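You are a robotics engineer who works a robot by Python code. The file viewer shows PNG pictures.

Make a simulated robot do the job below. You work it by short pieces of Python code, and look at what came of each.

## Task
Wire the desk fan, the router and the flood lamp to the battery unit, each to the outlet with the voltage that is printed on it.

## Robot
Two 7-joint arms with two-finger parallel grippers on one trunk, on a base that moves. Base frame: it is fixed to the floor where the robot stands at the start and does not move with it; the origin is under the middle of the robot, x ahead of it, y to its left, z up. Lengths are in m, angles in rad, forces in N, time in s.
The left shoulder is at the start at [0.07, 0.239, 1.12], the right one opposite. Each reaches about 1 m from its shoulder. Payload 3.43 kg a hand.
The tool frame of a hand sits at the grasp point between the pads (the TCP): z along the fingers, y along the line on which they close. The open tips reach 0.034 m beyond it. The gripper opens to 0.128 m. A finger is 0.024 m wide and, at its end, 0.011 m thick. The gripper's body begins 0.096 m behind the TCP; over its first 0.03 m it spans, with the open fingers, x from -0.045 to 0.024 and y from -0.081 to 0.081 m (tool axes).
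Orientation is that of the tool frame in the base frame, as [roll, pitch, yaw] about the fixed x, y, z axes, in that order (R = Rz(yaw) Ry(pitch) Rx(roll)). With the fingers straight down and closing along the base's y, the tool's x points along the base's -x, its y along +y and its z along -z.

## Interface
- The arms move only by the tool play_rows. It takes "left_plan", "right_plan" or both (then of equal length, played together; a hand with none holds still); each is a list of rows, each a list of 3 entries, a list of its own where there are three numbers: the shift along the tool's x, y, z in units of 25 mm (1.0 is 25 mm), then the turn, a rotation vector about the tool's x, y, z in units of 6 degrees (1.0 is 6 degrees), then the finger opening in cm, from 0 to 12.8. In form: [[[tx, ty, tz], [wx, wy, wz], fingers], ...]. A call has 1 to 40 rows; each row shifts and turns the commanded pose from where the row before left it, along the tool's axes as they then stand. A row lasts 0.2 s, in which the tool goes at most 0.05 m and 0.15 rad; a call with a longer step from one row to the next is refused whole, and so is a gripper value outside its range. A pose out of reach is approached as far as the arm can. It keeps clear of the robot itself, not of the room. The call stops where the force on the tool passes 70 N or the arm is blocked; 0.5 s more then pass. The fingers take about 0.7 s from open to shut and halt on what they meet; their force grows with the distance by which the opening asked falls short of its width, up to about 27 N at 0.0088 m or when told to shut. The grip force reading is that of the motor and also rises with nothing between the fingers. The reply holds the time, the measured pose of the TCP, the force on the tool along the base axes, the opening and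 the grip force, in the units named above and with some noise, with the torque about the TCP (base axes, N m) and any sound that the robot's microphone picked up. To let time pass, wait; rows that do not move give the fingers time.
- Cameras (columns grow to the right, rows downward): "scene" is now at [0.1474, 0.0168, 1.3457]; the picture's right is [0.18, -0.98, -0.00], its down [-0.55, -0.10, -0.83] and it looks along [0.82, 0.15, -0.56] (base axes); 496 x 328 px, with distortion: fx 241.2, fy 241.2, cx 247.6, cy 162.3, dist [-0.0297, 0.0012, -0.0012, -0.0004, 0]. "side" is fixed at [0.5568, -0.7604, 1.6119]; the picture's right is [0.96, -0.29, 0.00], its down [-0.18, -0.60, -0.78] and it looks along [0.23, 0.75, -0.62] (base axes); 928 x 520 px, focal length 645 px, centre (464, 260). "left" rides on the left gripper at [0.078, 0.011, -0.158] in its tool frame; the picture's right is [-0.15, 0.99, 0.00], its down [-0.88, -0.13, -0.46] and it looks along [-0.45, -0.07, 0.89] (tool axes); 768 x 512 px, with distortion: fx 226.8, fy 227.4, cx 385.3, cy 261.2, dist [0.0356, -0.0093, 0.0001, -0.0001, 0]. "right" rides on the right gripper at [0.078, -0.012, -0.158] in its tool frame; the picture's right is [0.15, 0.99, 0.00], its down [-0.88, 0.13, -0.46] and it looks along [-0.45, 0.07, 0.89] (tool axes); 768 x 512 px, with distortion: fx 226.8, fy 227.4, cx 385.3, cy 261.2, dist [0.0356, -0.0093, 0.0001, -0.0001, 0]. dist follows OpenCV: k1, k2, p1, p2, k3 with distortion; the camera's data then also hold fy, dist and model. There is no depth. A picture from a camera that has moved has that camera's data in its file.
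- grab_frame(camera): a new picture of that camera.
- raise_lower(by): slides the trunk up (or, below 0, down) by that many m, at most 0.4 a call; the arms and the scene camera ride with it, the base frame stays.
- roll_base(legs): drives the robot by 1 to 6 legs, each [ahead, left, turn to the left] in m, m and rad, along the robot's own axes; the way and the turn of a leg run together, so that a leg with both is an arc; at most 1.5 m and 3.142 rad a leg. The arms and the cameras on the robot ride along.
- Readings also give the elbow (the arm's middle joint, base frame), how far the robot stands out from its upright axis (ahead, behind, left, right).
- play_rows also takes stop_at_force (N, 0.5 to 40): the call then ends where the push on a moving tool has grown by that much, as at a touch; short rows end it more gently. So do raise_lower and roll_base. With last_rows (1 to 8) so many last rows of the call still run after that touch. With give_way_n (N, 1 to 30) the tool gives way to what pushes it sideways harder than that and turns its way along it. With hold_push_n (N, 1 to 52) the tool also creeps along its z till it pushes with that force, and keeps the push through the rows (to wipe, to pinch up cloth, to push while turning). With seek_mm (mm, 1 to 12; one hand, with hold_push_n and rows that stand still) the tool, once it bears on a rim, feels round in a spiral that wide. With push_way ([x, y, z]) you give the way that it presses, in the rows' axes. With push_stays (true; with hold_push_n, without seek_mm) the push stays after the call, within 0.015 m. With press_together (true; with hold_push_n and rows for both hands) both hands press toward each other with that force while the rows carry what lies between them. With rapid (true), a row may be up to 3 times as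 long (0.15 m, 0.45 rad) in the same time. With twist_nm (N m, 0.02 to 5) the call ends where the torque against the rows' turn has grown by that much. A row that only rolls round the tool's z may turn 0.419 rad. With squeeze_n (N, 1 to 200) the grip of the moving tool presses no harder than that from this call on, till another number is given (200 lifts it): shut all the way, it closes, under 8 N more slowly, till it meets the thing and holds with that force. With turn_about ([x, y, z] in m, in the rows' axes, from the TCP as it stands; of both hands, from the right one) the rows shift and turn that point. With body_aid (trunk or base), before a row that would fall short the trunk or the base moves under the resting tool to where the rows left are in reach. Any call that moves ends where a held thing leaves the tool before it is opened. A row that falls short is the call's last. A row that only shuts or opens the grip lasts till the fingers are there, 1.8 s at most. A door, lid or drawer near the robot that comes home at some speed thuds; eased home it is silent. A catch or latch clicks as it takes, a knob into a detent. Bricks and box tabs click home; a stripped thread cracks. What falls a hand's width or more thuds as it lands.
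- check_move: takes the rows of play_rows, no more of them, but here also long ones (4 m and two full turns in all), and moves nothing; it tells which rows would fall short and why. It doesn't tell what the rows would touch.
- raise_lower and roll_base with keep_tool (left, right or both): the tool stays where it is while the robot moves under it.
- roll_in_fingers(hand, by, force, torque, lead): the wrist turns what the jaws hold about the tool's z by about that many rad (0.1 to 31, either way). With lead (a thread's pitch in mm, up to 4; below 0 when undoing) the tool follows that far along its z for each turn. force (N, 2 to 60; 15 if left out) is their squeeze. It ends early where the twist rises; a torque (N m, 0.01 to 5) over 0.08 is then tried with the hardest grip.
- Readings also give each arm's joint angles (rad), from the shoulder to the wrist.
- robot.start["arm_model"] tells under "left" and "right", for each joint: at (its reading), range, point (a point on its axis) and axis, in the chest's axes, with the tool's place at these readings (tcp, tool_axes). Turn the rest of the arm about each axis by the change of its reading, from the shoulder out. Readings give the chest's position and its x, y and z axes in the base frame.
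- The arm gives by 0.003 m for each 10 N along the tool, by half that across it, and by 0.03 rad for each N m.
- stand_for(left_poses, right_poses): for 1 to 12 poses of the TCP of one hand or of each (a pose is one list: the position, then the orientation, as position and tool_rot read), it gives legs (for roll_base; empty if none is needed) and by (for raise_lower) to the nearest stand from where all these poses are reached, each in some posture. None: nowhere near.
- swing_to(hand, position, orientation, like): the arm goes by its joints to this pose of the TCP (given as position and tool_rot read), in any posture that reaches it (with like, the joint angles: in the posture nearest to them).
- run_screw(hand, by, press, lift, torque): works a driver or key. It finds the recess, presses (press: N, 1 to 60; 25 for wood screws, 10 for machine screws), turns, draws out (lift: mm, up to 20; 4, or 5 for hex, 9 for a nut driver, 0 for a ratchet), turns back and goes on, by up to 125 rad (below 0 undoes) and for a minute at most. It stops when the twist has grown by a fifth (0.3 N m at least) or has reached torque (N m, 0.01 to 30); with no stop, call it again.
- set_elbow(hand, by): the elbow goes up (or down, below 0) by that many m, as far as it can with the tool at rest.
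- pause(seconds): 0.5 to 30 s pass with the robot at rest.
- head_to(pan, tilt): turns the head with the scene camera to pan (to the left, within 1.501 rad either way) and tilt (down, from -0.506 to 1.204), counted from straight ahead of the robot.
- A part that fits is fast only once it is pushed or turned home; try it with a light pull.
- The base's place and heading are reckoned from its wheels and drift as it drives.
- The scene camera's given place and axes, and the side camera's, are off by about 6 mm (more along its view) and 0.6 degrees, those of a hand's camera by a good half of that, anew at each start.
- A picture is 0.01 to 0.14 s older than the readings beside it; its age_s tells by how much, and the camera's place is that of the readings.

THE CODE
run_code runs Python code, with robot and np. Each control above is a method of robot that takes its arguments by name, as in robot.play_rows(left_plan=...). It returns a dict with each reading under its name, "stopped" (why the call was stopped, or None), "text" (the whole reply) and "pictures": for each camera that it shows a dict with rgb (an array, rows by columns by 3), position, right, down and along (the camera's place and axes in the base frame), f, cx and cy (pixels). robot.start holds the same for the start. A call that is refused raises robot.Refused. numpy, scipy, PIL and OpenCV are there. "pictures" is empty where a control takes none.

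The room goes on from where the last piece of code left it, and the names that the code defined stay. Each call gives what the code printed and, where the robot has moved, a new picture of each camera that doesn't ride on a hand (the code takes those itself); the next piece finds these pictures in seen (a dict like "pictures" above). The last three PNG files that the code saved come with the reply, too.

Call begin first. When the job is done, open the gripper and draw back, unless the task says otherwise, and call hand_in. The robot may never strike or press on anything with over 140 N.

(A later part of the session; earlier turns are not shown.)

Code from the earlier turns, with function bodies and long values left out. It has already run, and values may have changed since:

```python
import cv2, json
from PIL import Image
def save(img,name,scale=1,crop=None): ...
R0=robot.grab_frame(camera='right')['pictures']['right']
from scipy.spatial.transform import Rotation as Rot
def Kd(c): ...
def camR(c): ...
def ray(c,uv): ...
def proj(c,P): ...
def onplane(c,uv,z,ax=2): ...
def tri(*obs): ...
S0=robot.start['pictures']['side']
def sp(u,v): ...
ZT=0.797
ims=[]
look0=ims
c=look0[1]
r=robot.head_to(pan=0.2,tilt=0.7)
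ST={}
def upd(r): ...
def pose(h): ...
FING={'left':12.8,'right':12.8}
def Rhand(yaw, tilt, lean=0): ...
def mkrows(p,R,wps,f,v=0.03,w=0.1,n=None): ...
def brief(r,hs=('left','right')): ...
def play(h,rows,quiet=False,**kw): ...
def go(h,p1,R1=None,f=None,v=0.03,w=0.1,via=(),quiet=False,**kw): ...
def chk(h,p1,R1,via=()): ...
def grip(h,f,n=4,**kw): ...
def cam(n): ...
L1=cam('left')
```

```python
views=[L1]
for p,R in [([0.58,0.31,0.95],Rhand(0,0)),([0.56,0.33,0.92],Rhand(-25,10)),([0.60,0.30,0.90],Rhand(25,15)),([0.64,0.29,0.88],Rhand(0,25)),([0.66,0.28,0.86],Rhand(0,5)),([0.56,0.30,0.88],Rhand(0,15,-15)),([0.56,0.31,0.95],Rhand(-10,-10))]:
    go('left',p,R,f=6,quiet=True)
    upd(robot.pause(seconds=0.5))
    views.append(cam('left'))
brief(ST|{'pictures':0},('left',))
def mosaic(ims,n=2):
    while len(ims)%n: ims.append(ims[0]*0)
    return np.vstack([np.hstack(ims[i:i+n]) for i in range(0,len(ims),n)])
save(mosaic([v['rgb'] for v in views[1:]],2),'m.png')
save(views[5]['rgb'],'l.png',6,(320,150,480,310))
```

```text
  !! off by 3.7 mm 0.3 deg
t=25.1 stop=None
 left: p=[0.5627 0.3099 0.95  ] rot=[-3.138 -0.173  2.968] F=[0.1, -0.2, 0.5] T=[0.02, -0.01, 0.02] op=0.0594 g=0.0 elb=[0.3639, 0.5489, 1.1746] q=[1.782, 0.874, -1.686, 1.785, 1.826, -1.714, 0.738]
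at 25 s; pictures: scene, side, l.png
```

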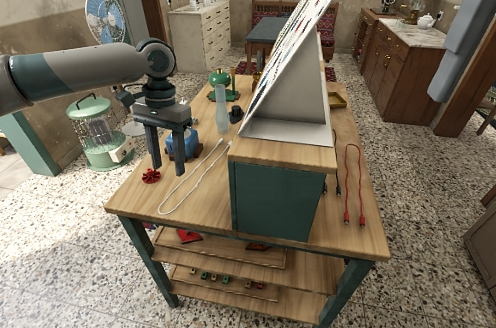

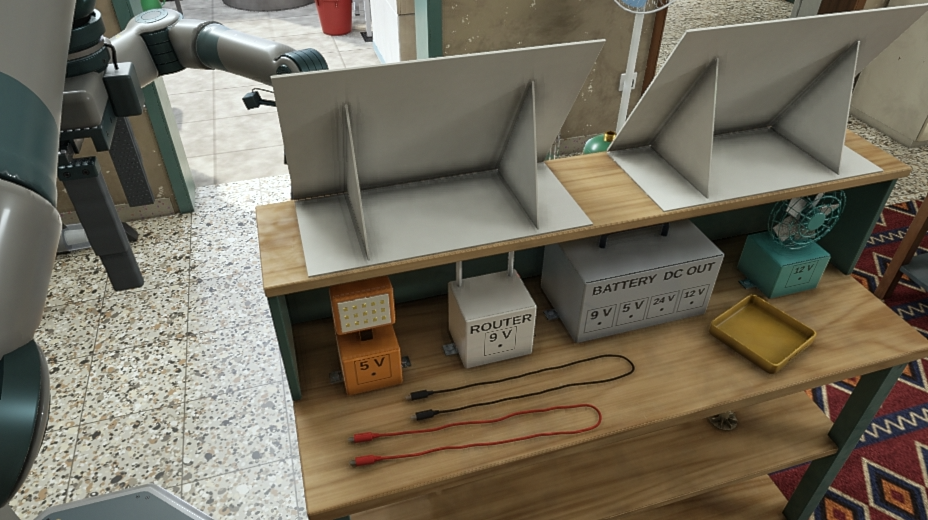

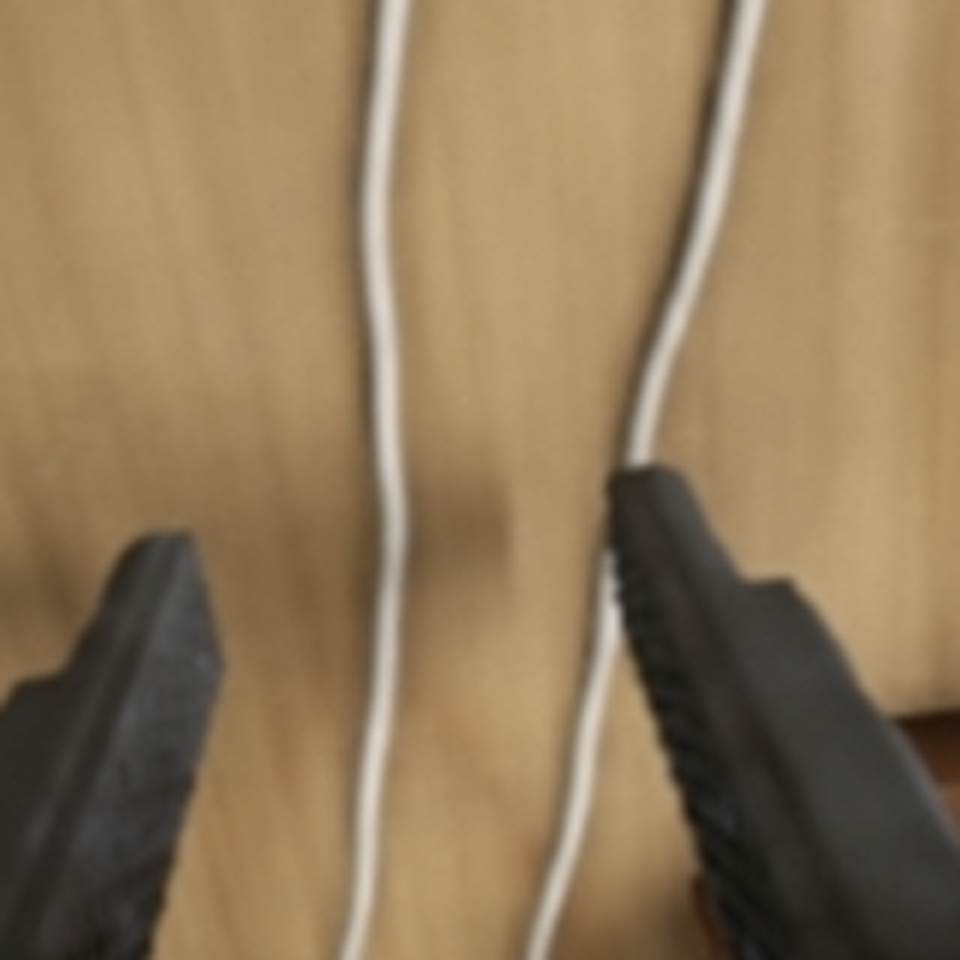

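View /workdir/runs/start0/m.png

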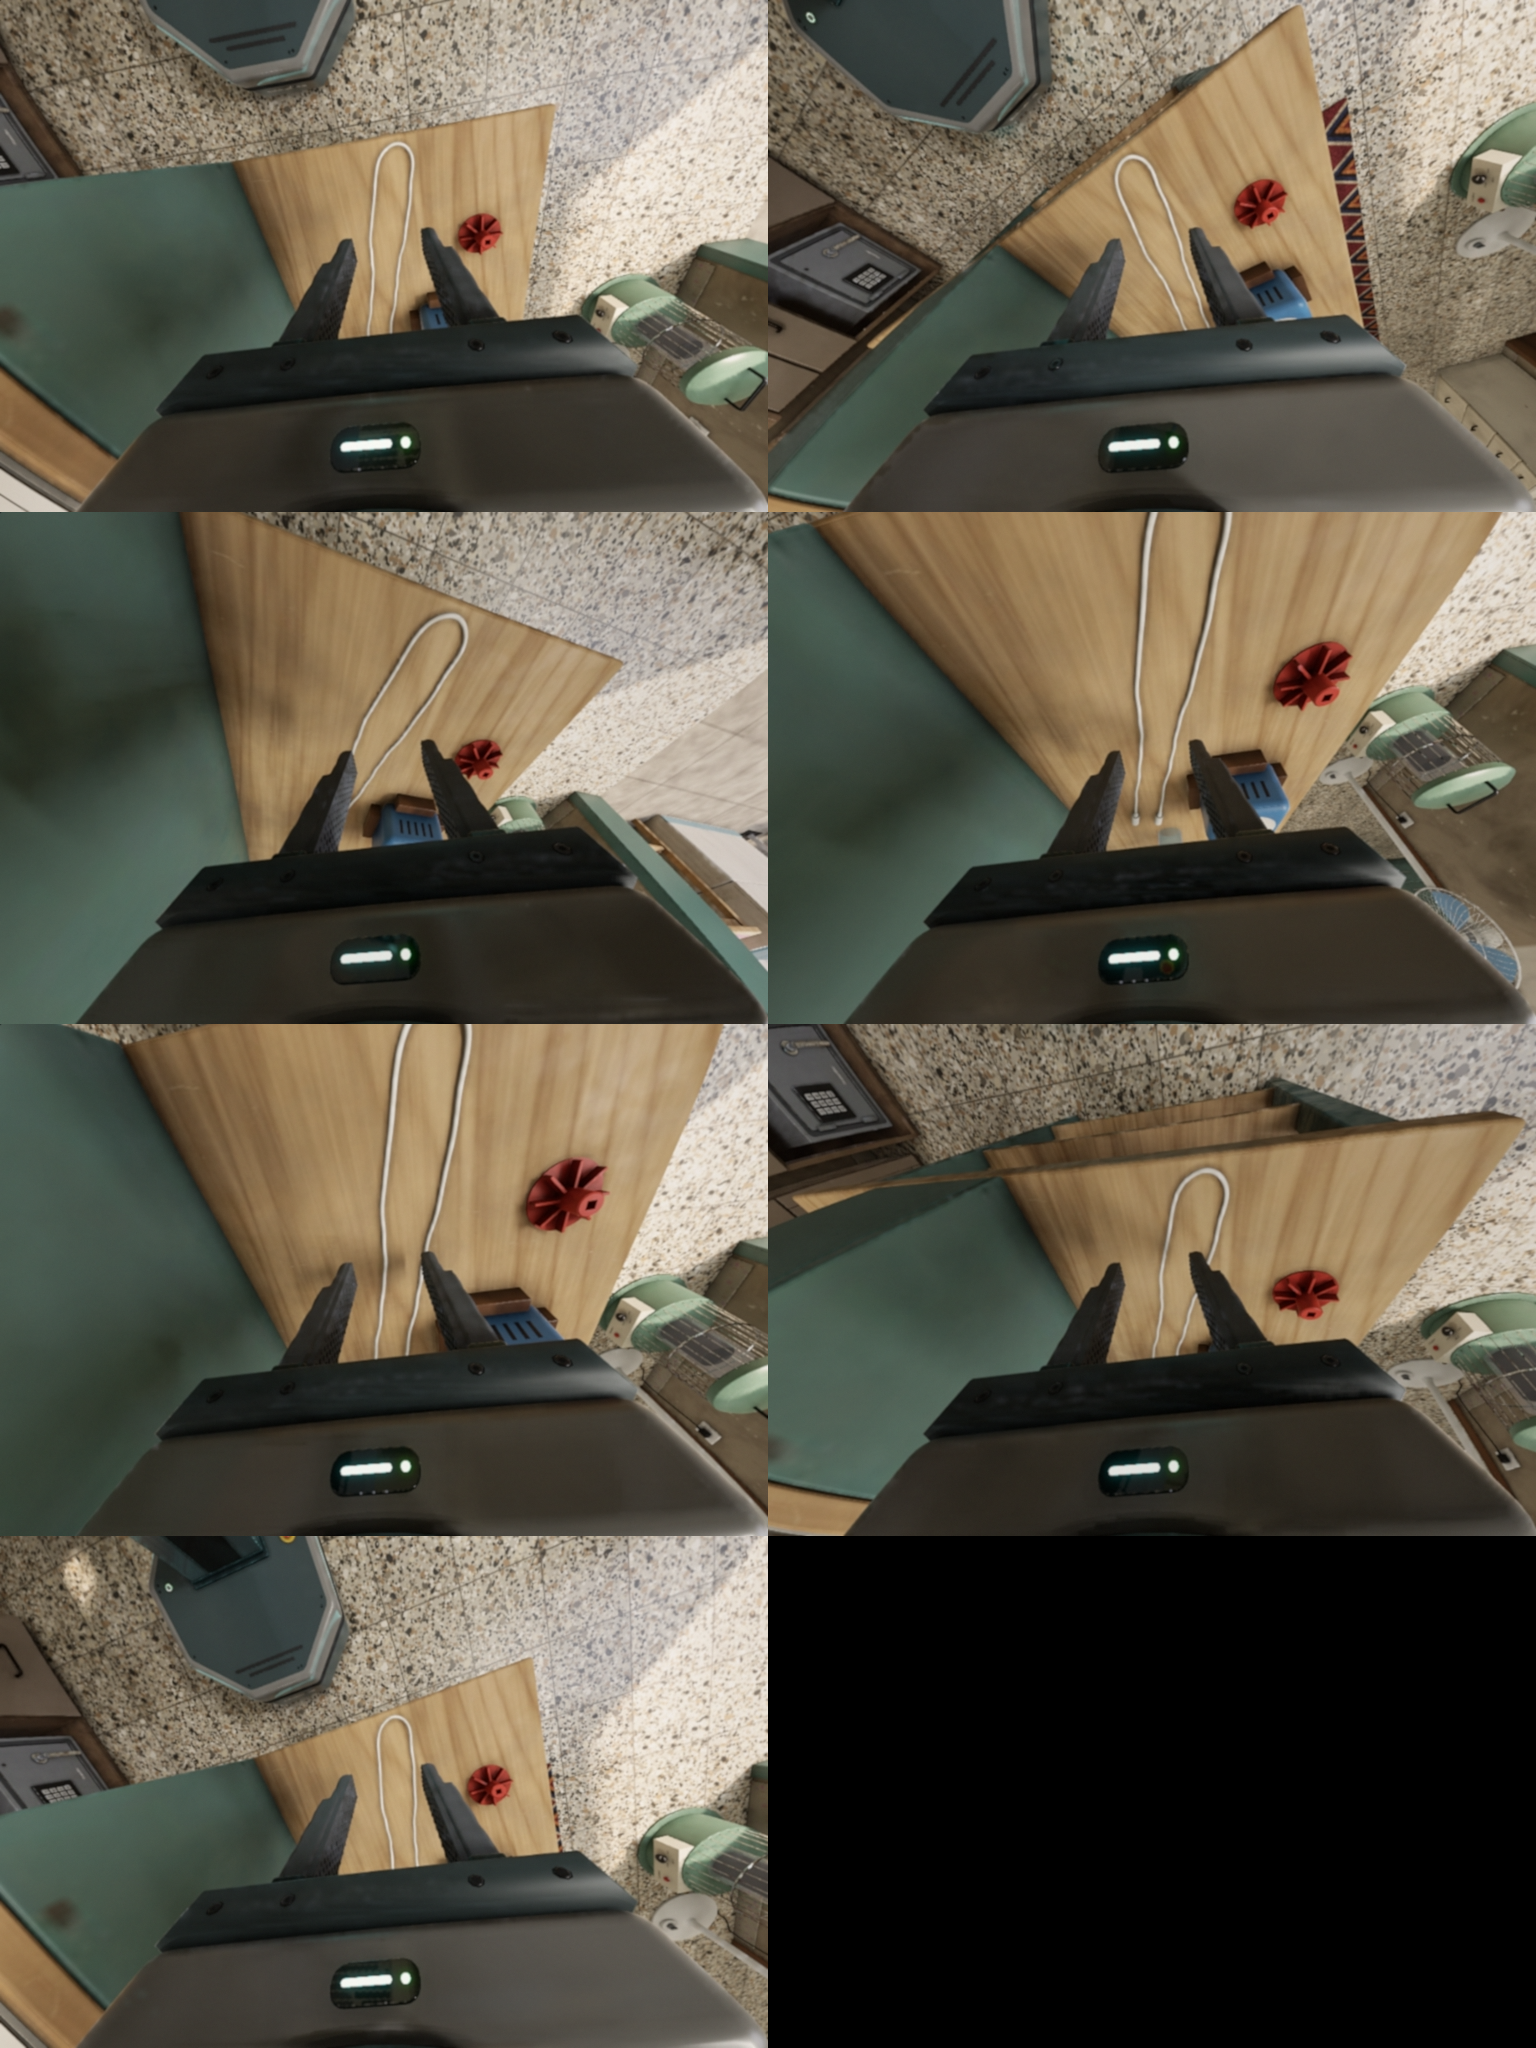

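```python
go('left',[0.56,0.25,0.86],Rhand(0,0),f=0,quiet=True)
r=grip('left',0)
Lshut=cam('left')
r=go('left',[0.56,0.25,0.80],Rhand(0,0),v=0.002,stop_at_force=3)
r=upd(robot.pause(seconds=0.5)); brief(r,('left',))
go('left',[0.56,0.25,0.88],Rhand(0,0))
save(Lshut['rgb'],'l.png',6,(320,170,480,330))
print(proj(Lshut,[Lshut['tp']+Lshut['tR']@np.array(q) for q in [(0.012,0,0.034),(-0.012,0,0.034),(0,0,0)]]))
print(tri((views[1],(398,144)),(views[2],(1130-768,157)),(views[3],(452,616-512)),(views[6],(1210-768,1170-1024)),(views[7],(395,1717-1536))))
```

```text
t=27.2 stop=None
 left: p=[0.5598 0.2504 0.8604] rot=[ 3.137 -0.005  3.14 ] F=[0.0, 0.2, -0.8] T=[-0.02, 0.02, -0.02] op=0.0001 g=21.5 elb=[0.3813, 0.5354, 1.1378] q=[1.665, 0.834, -1.74, 1.958, 1.592, -1.461, 1.115]
  ** left joints allow a turn about the tool's z of: [4.014, -1.745]
t=30.8 stop=stopped in row 15 (left hand): the force on the tool changed by as much as was asked; the commanded pose now lies on the row's line, as far along as the tool got
 left: p=[0.5594 0.2508 0.8342] rot=[ 3.137 -0.005  3.14 ] F=[0.1, -0.4, -0.3] T=[-0.05, -0.04, 0.01] op=0.0001 g=20.9 elb=[0.3833, 0.5322, 1.1207] q=[1.621, 0.833, -1.752, 1.955, 1.546, -1.429, 1.119]
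  ** left joints allow a turn about the tool's z of: [4.014, -1.745] | stopped in row 15 (left hand): the force on the tool changed by as much as was asked; the commanded pose now lies on the row's line, as far along as the tool got
  !! off by 34.2 mm 0.4 deg
t=31.3 stop=None
 left: p=[0.5593 0.2508 0.8342] rot=[ 3.137 -0.003  3.14 ] F=[0.6, -0.3, 0.7] T=[0.02, 0.01, 0.01] op=0.0001 g=21.3 elb=[0.3824, 0.5336, 1.1233] q=[1.621, 0.833, -1.752, 1.955, 1.546, -1.429, 1.119]
t=32.1 stop=None
 left: p=[0.5587 0.2513 0.8806] rot=[-3.141  0.008  3.142] F=[0.2, -0.6, 0.8] T=[0.02, 0.02, 0.01] op=0.0001 g=20.5 elb=[0.3784, 0.5396, 1.1441] q=[1.674, 0.846, -1.712, 1.97, 1.599, -1.48, 1.117]
  ** left joints allow a turn about the tool's z of: [4.014, -1.92]
[[382.8405 230.6904]
 [386.7148 254.8106]
 [384.7848 259.8809]]
(array([0.5045, 0.3374, 0.7969]), [0.0012394268976572743, 0.0020400444522011125, 0.002545910652123135, 0.0013428843915150436, 0.0005482917504853816])
at 32 s; pictures: scene, side, l.png
```

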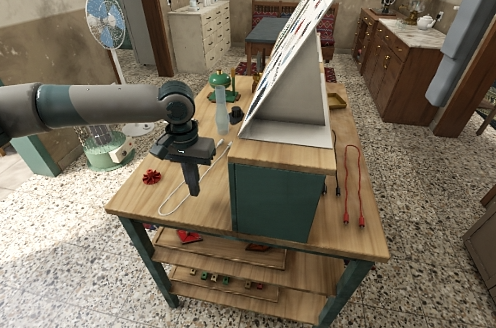

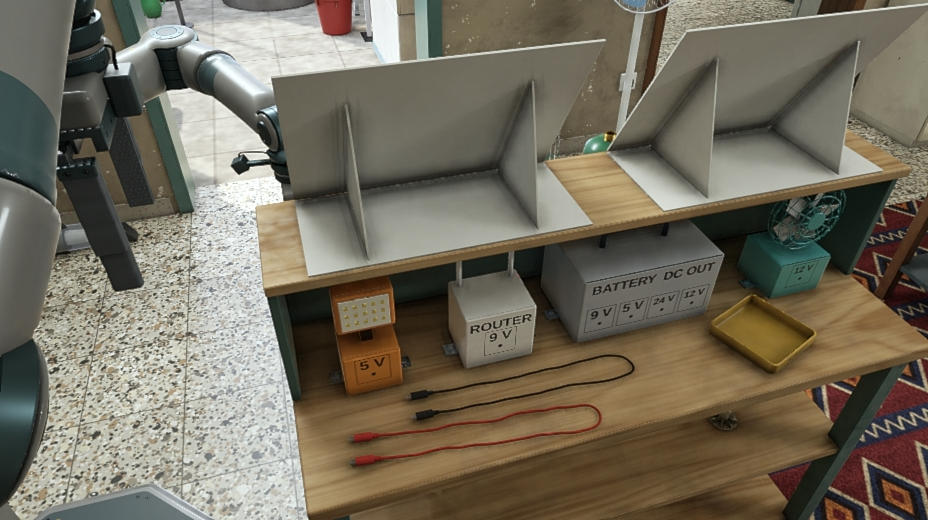

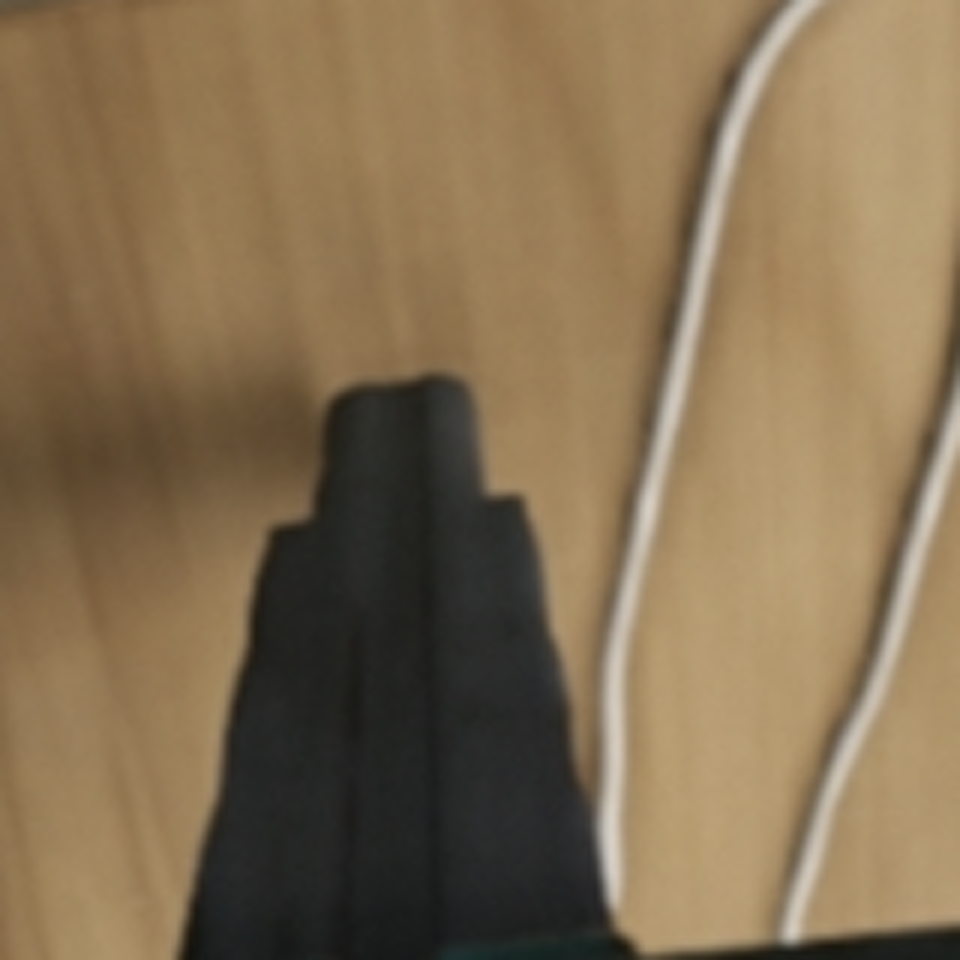

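```python
ZT=0.800
go('left',[0.54,0.312,0.86],Rhand(10,0),f=3.0,quiet=True)
upd(robot.pause(seconds=0.5))
c=cam('left')
def grid(img,name,scale,crop,step=10,marks=()):
    im=cv2.resize(np.ascontiguousarray(img[crop[1]:crop[3],crop[0]:crop[2]]),None,fx=scale,fy=scale,interpolation=cv2.INTER_CUBIC)
    X=lambda u:int(round((u-crop[0]+0.5)*scale-0.5)); Y=lambda v:int(round((v-crop[1]+0.5)*scale-0.5))
    for u in range(-(-crop[0]//step)*step,crop[2],step):
        cv2.line(im,(X(u),0),(X(u),8),(0,255,255),1); cv2.putText(im,str(u),(X(u)-12,20),0,0.35,(0,255,255),1)
    for v in range(-(-crop[1]//step)*step,crop[3],step):
        cv2.line(im,(0,Y(v)),(8,Y(v)),(0,255,255),1); cv2.putText(im,str(v),(10,Y(v)+4),0,0.35,(0,255,255),1)
    for m in marks:
        cv2.drawMarker(im,(X(m[0]),Y(m[1])),(0,255,0),cv2.MARKER_CROSS,9,1)
    if name: Image.fromarray(im).save(name)
    return im
p,R=pose('left')
grid(c['rgb'],'l.png',5,(300,130,500,330),marks=proj(c,[[p[0],p[1],0.802]]))
print(p)
```

```text
[0.539  0.3096 0.8591]
at 34 s; pictures: scene, side, l.png
```

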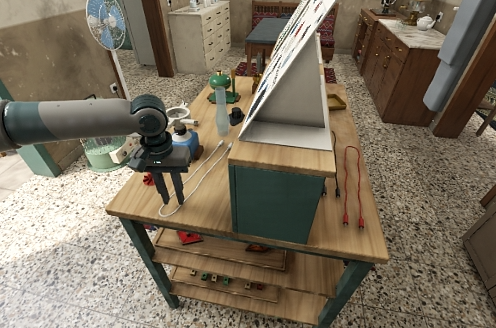

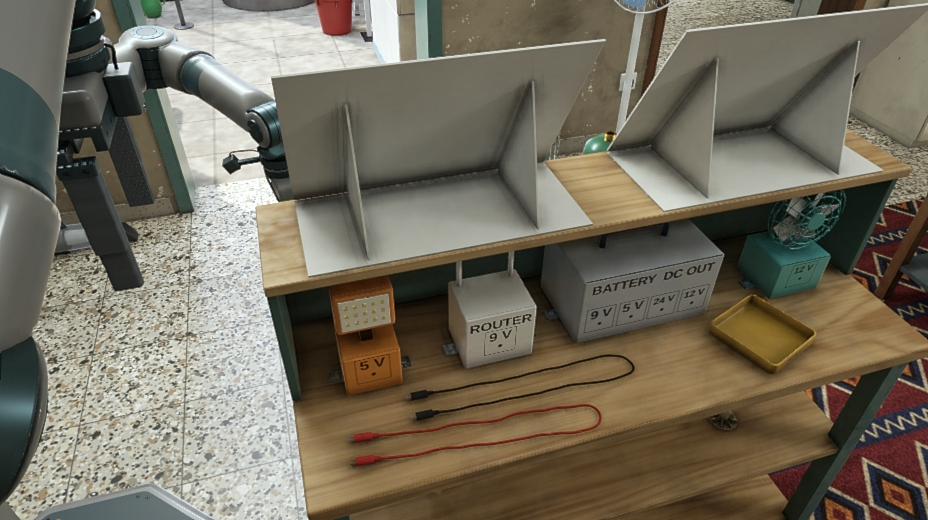

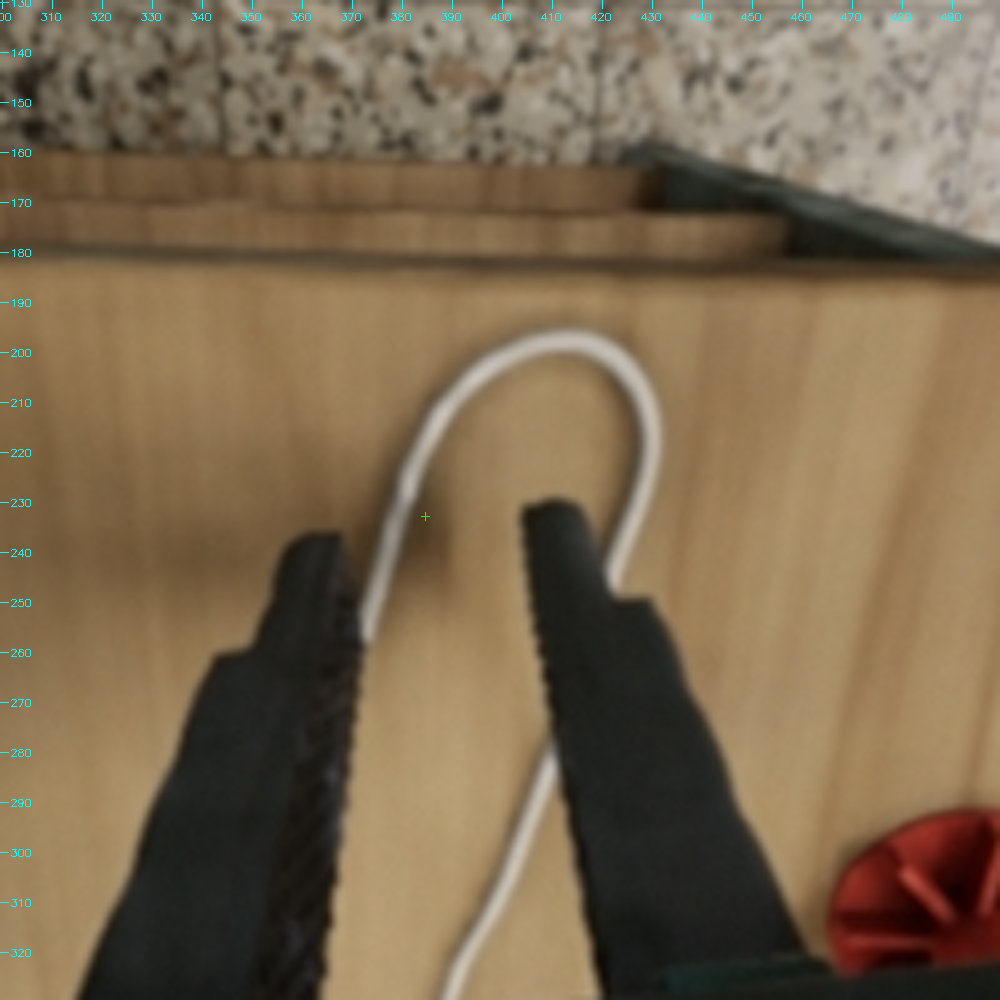

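```python
a=onplane(c,(381.5-3.8,226-2.6),0.802);b=onplane(c,(375-3.8,250-2.6),0.802);print(a,b,np.degrees(np.arctan2(*(b-a)[[1,0]])))
m=(a+b)/2; yw=np.degrees(np.arctan2(*(b-a)[[1,0]]))
go('left',[m[0],m[1],0.845],Rhand(yw,0),f=2.4,quiet=True)
r=go('left',[m[0],m[1],0.830],Rhand(yw,0),v=0.0015,stop_at_force=2.5)
c=cam('left'); i1=grid(c['rgb'],None,5,(330,180,450,300))
r=grip('left',0,n=5)
c=cam('left'); i2=grid(c['rgb'],None,5,(330,180,450,300))
p,R=pose('left')
go('left',p+[0,0,0.04],v=0.01)
c=cam('left'); i3=grid(c['rgb'],None,5,(330,180,450,300))
save(np.hstack([i1,i2,i3]),'l.png')
```

```text
[0.5295 0.3025 0.802 ] [0.5554 0.2961 0.802 ] -13.80774012586537
t=37.8 stop=stopped in row 11 (left hand): the force on the tool changed by as much as was asked; the commanded pose now lies on the row's line, as far along as the tool got
 left: p=[0.5433 0.2996 0.8339] rot=[3.139 0.    2.905] F=[-0.4, -0.3, 0.5] T=[0.0, 0.01, 0.02] op=0.0242 g=0.2 elb=[0.3438, 0.5706, 1.124] q=[1.581, 0.955, -1.735, 1.997, 1.508, -1.428, 0.808]
  ** left joints allow a turn about the tool's z of: [3.665, -2.094] | stopped in row 11 (left hand): the force on the tool changed by as much as was asked; the commanded pose now lies on the row's line, as far along as the tool got
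  !! off by 4.0 mm 0.3 deg
t=39.2 stop=None
 left: p=[0.5432 0.2998 0.8339] rot=[ 3.139 -0.002  2.905] F=[0.0, 0.0, 1.1] T=[0.02, 0.0, 0.03] op=0.0032 g=26.7 elb=[0.3425, 0.5722, 1.1226] q=[1.581, 0.955, -1.735, 1.997, 1.508, -1.428, 0.808]
  ** left joints allow a turn about the tool's z of: [3.665, -2.094]
t=40.7 stop=None
 left: p=[0.5428 0.3006 0.8749] rot=[3.139 0.    2.905] F=[-0.4, -0.6, -0.1] T=[-0.03, 0.0, 0.06] op=0.0032 g=27.0 elb=[0.3395, 0.5713, 1.1381] q=[1.637, 0.962, -1.695, 2.005, 1.573, -1.492, 0.805]
  ** left joints allow a turn about the tool's z of: [3.665, -2.094]
at 41 s; pictures: scene, side, l.png
```

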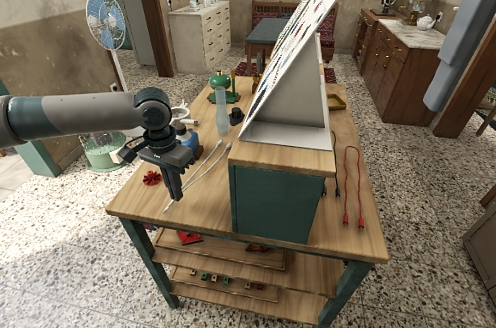

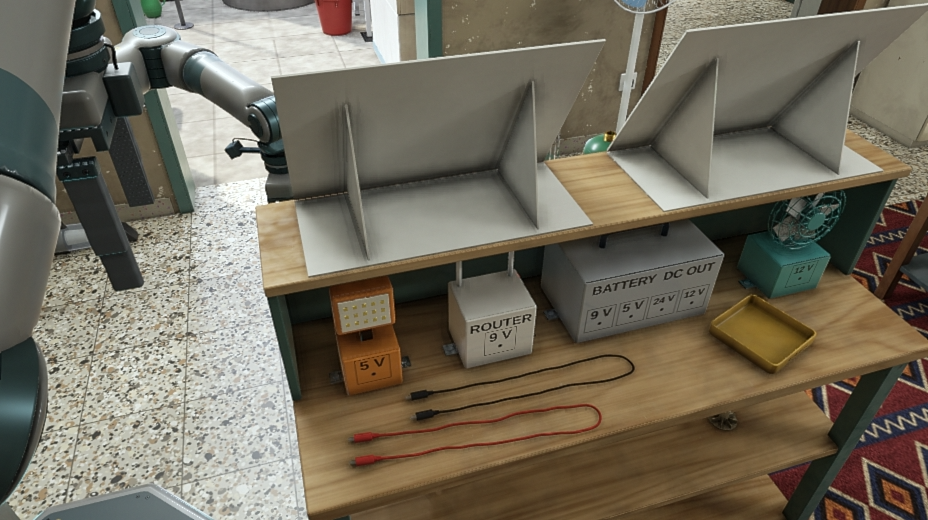

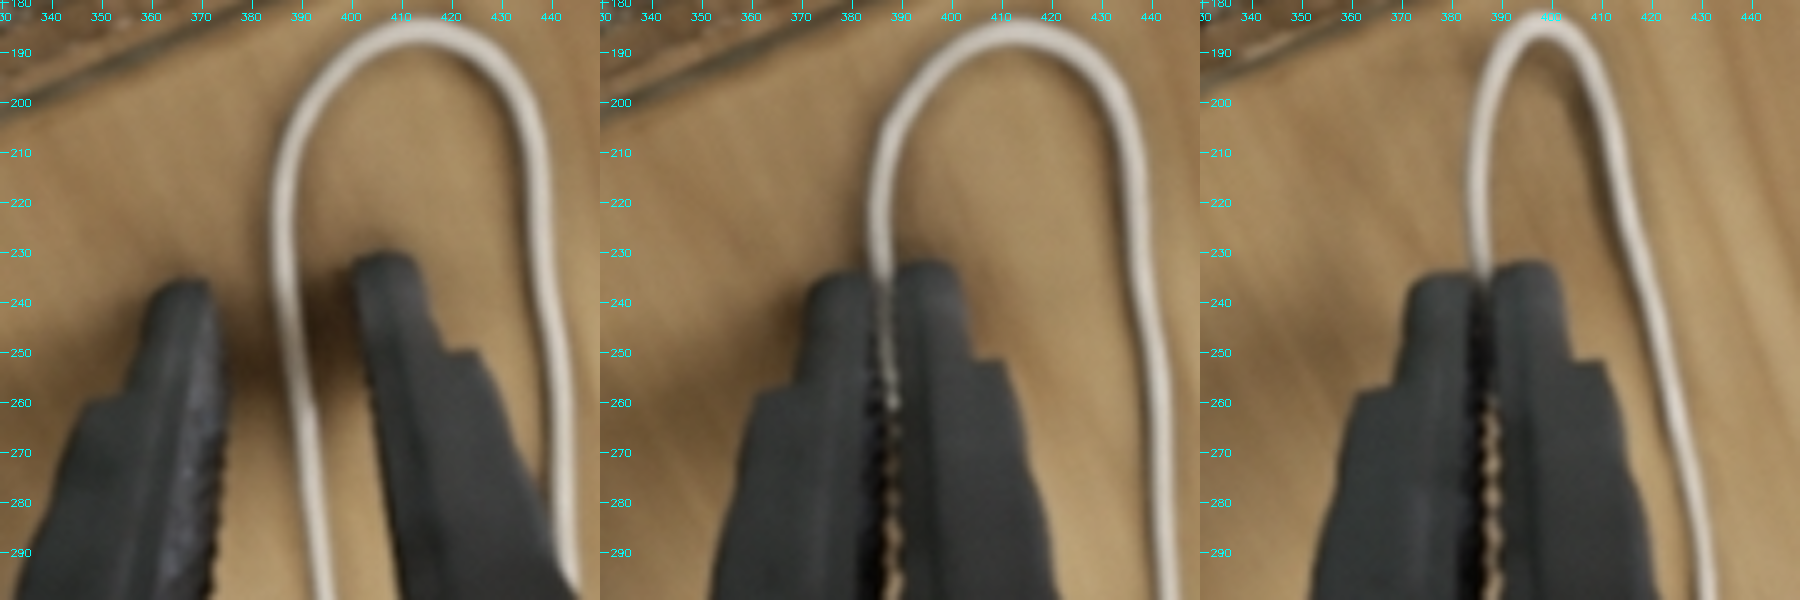

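```python
go('left',[0.58,0.28,1.05],Rhand(-14,0),v=0.012)
c1=cam('left'); s1=cam('scene')
r=upd(robot.raise_lower(by=0.15)); brief(r)
c2=cam('left'); s2=cam('scene')
save(mosaic([c1['rgb'],c2['rgb']]),'l.png')
save(mosaic([s1['rgb'],s2['rgb']]),'c.png',1.8)
```

```text
t=44.3 stop=None
 left: p=[0.5811 0.2798 1.0488] rot=[ 3.141 -0.005  2.896] F=[0.3, 0.0, 0.0] T=[0.0, -0.04, 0.05] op=0.0032 g=27.0 elb=[0.3666, 0.5353, 1.2234] q=[1.894, 0.834, -1.585, 1.789, 1.833, -1.744, 0.73]
  ** left joints allow a turn about the tool's z of: [3.665, -2.269]
t=46.7 stop=None
 left: p=[0.5815 0.2795 1.1964] rot=[ 3.141 -0.005  2.896] F=[-1.1, -0.9, 0.0] T=[0.01, -0.01, 0.03] op=0.0032 g=27.6 elb=[0.3665, 0.5383, 1.3677] q=[1.888, 0.836, -1.583, 1.794, 1.829, -1.74, 0.733]
 right: p=[ 0.3996 -0.1888  1.4142] rot=[ 3.142 -0.004 -3.14 ] F=[-0.5, 0.0, 0.0] T=[0.01, 0.0, 0.0] op=0.1282 g=0.1 elb=[0.3482, -0.4834, 1.495] q=[2.215, 0.677, -1.271, 1.913, -0.796, 1.988, -1.653]
at 47 s; pictures: scene, side, l.png, c.png
```

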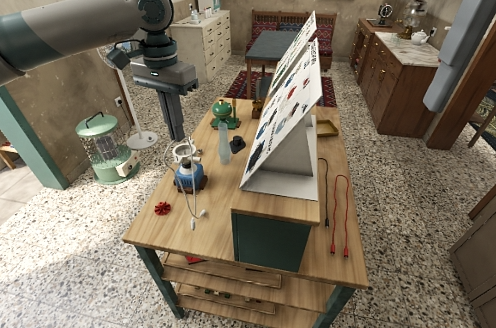

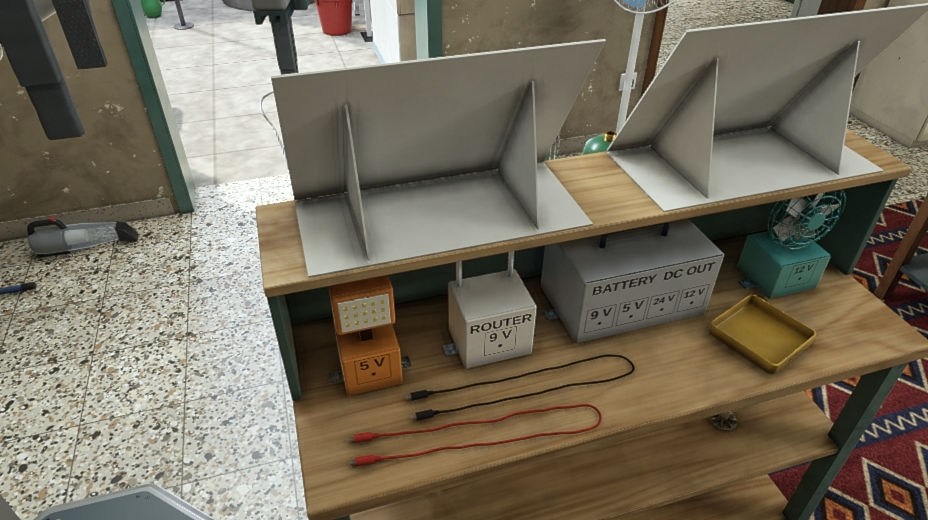

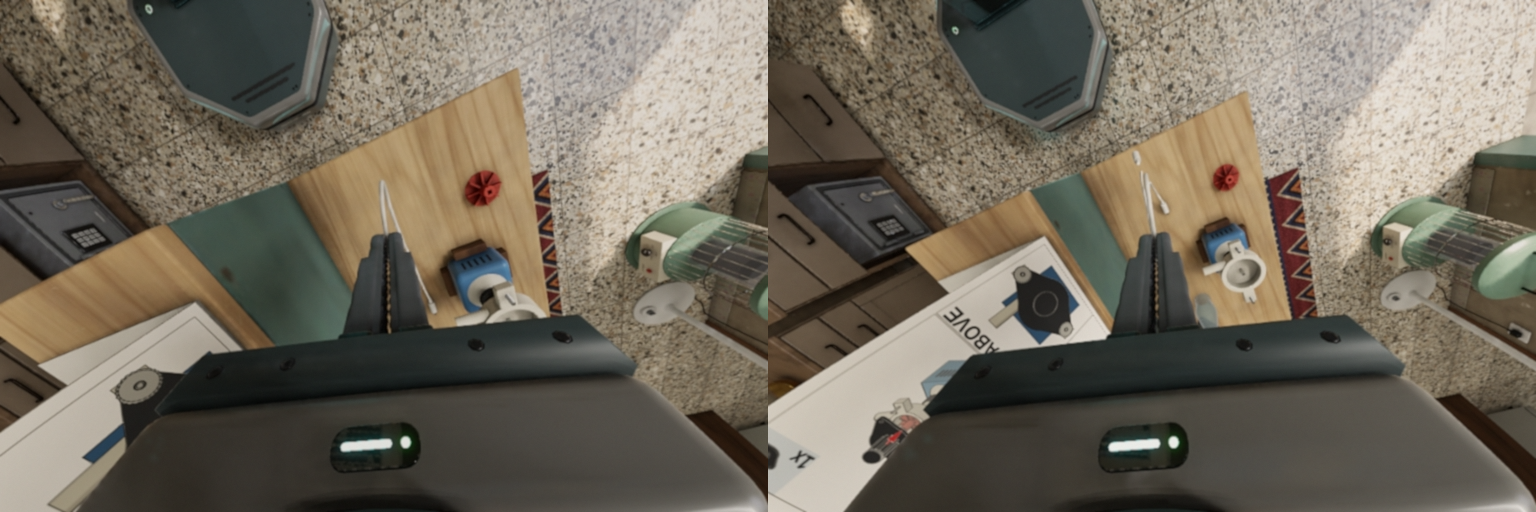

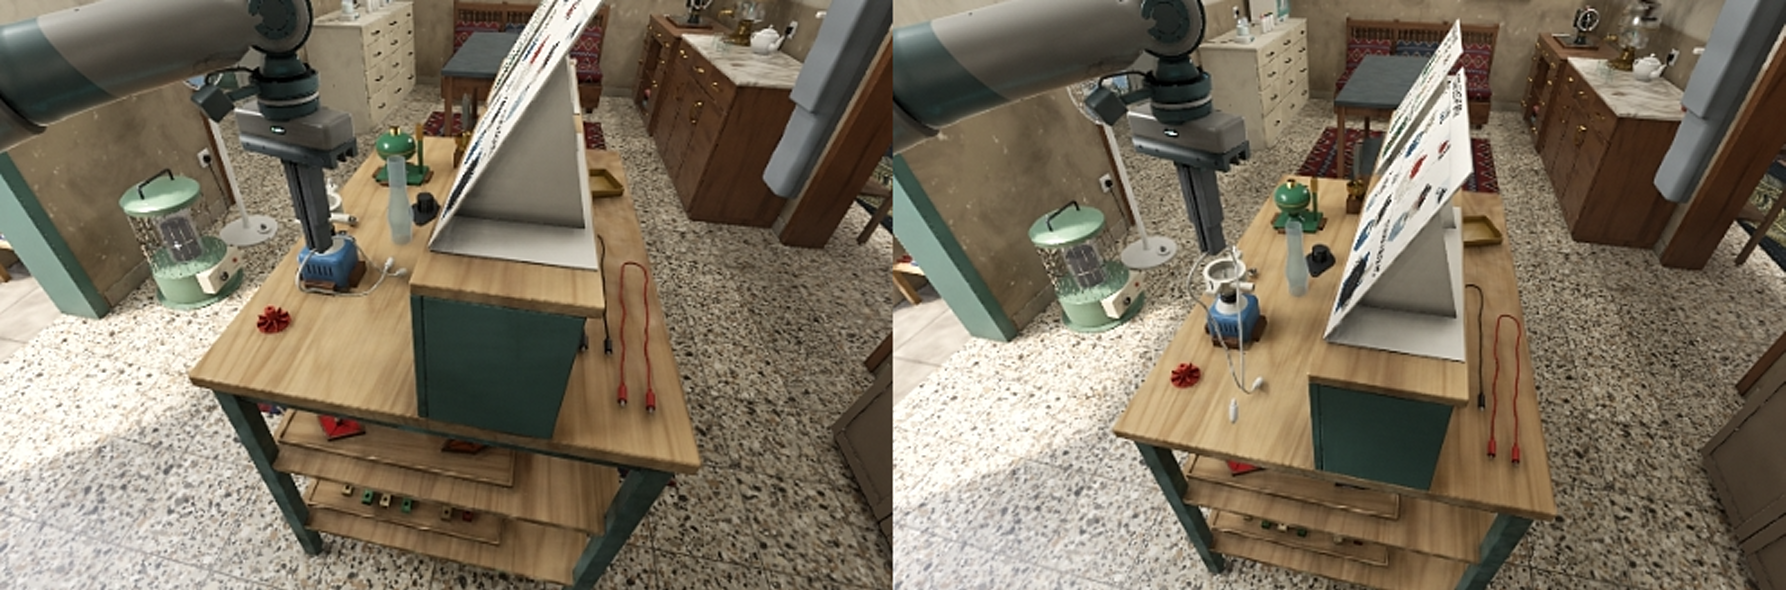

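```python
go('left',[0.56,0.28,1.32],Rhand(-10,0),v=0.012)
chk('left',[0.38,0.20,1.33],Rhand(0,15))
go('left',[0.40,0.22,1.33],Rhand(0,15),v=0.015)
chk('right',[0.40,-0.22,1.28],Rhand(0,30))
go('right',[0.40,-0.22,1.28],Rhand(0,30),f=4)
print(ST['stands out'])
s1=cam('scene');save(s1['rgb'],'c.png',2.5)
```

```text
t=51.8 stop=None
 left: p=[0.5592 0.281  1.3218] rot=[-3.141  0.002  2.964] F=[0.8, 0.2, -0.2] T=[-0.02, 0.01, -0.02] op=0.0032 g=27.2 elb=[0.3423, 0.5211, 1.4567] q=[2.168, 0.791, -1.667, 1.684, 2.03, -1.841, 0.757]
  ** left joints allow a turn about the tool's z of: [3.84, -2.618]
every row is in reach
t=54.7 stop=None
 left: p=[0.4009 0.22   1.3307] rot=[-3.138  0.258 -3.14 ] F=[0.2, -0.3, -0.2] T=[-0.01, 0.02, 0.01] op=0.0032 g=27.5 elb=[0.2727, 0.5459, 1.4961] q=[2.398, 0.871, -1.578, 2.271, 2.126, -1.655, 1.424]
  ** left joints allow a turn about the tool's z of: [4.538, -1.745]
right hand would fall short: row 2 (row 2: joint 4 at its end (1 is at the shoulder); short by 0.008 m and 0.035 rad; the last pose is in reach with the trunk moved by -0.05 m; with body_aid the robot looks for a place from which the rows are in reach)
t=57.3 stop=None
 right: p=[ 0.4023 -0.2193  1.2885] rot=[-3.139  0.492  3.138] F=[0.4, -0.5, 0.5] T=[-0.01, -0.04, -0.01] op=0.0398 g=0.0 elb=[0.2924, -0.5551, 1.4641] q=[2.253, 0.895, -1.419, 2.512, -1.262, 1.653, -1.501]
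  ** right hand out of reach, approached as far as the arm can: row 6 (row 6: joint 4 at its end (1 is at the shoulder); short by 0.007 m and 0.035 rad) | right joints allow a turn about the tool's z of: [4.538, -1.571]
  !! off by 8.8 mm 1.8 deg
[0.428, 0.299, 0.616, 0.627]
at 57 s; pictures: scene, side, c.png
```

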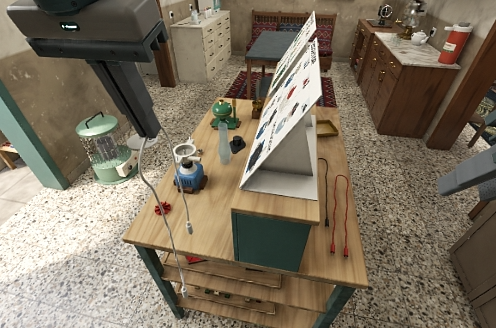

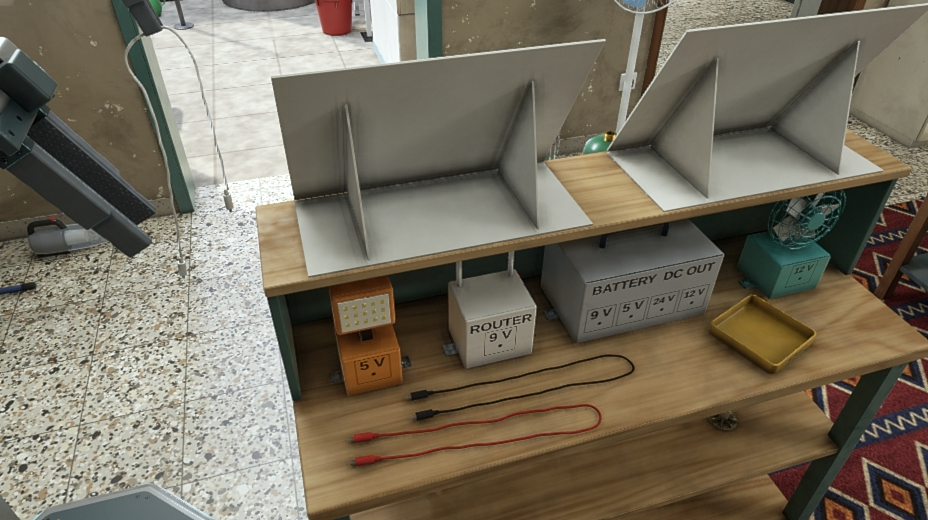

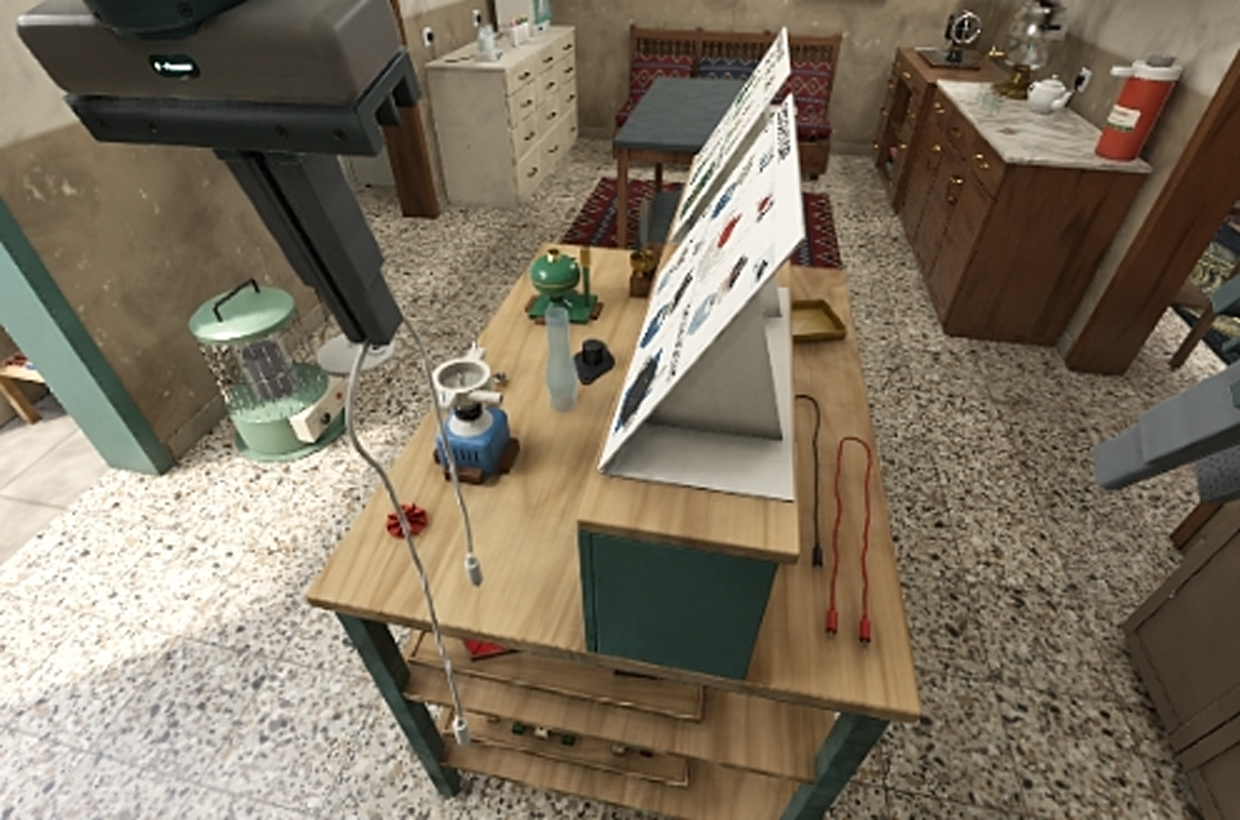

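```python
print(tri((seen['side'],(272,77)),(s1,(802/2.5,243/2.5))))
def drive(legs,**kw):
    r=upd(robot.roll_base(legs=legs,**kw)); brief(r); print(r['robot x, y, heading'],r['stands out']); return r
r=drive([[0,-0.42,0],[0,0,np.pi/4],[-0.113,-0.113,0],[0,0,np.pi/4+0.005]])
upd(robot.head_to(pan=-1.2,tilt=0.9))
s1=cam('scene');save(s1['rgb'],'c.png',2.5)
c=cam('right');save(c['rgb'],'r.png',1.5)
```

```text
(array([ 0.5505, -0.0256,  1.3127]), [0.005167174278975204, 0.00516717427897515])
t=67.5 stop=None
 left: p=[-0.2204 -0.1921  1.3303] rot=[-3.14   0.263 -1.558] F=[0.1, -0.8, 0.7] T=[-0.01, 0.0, 0.03] op=0.0032 g=27.1 elb=[-0.5457, -0.3221, 1.4949] q=[2.4, 0.871, -1.578, 2.272, 2.122, -1.655, 1.426]
 right: p=[ 0.2181 -0.1863  1.2886] rot=[ 3.14   0.495 -1.565] F=[1.5, 0.6, 0.4] T=[0.01, -0.01, -0.03] op=0.0398 g=0.0 elb=[0.5532, -0.2903, 1.4621] q=[2.251, 0.899, -1.419, 2.512, -1.265, 1.651, -1.503]
[0.005, -0.5936, 1.58] [0.428, 0.299, 0.615, 0.629]
at 70 s; pictures: scene, side, c.png, r.png
```

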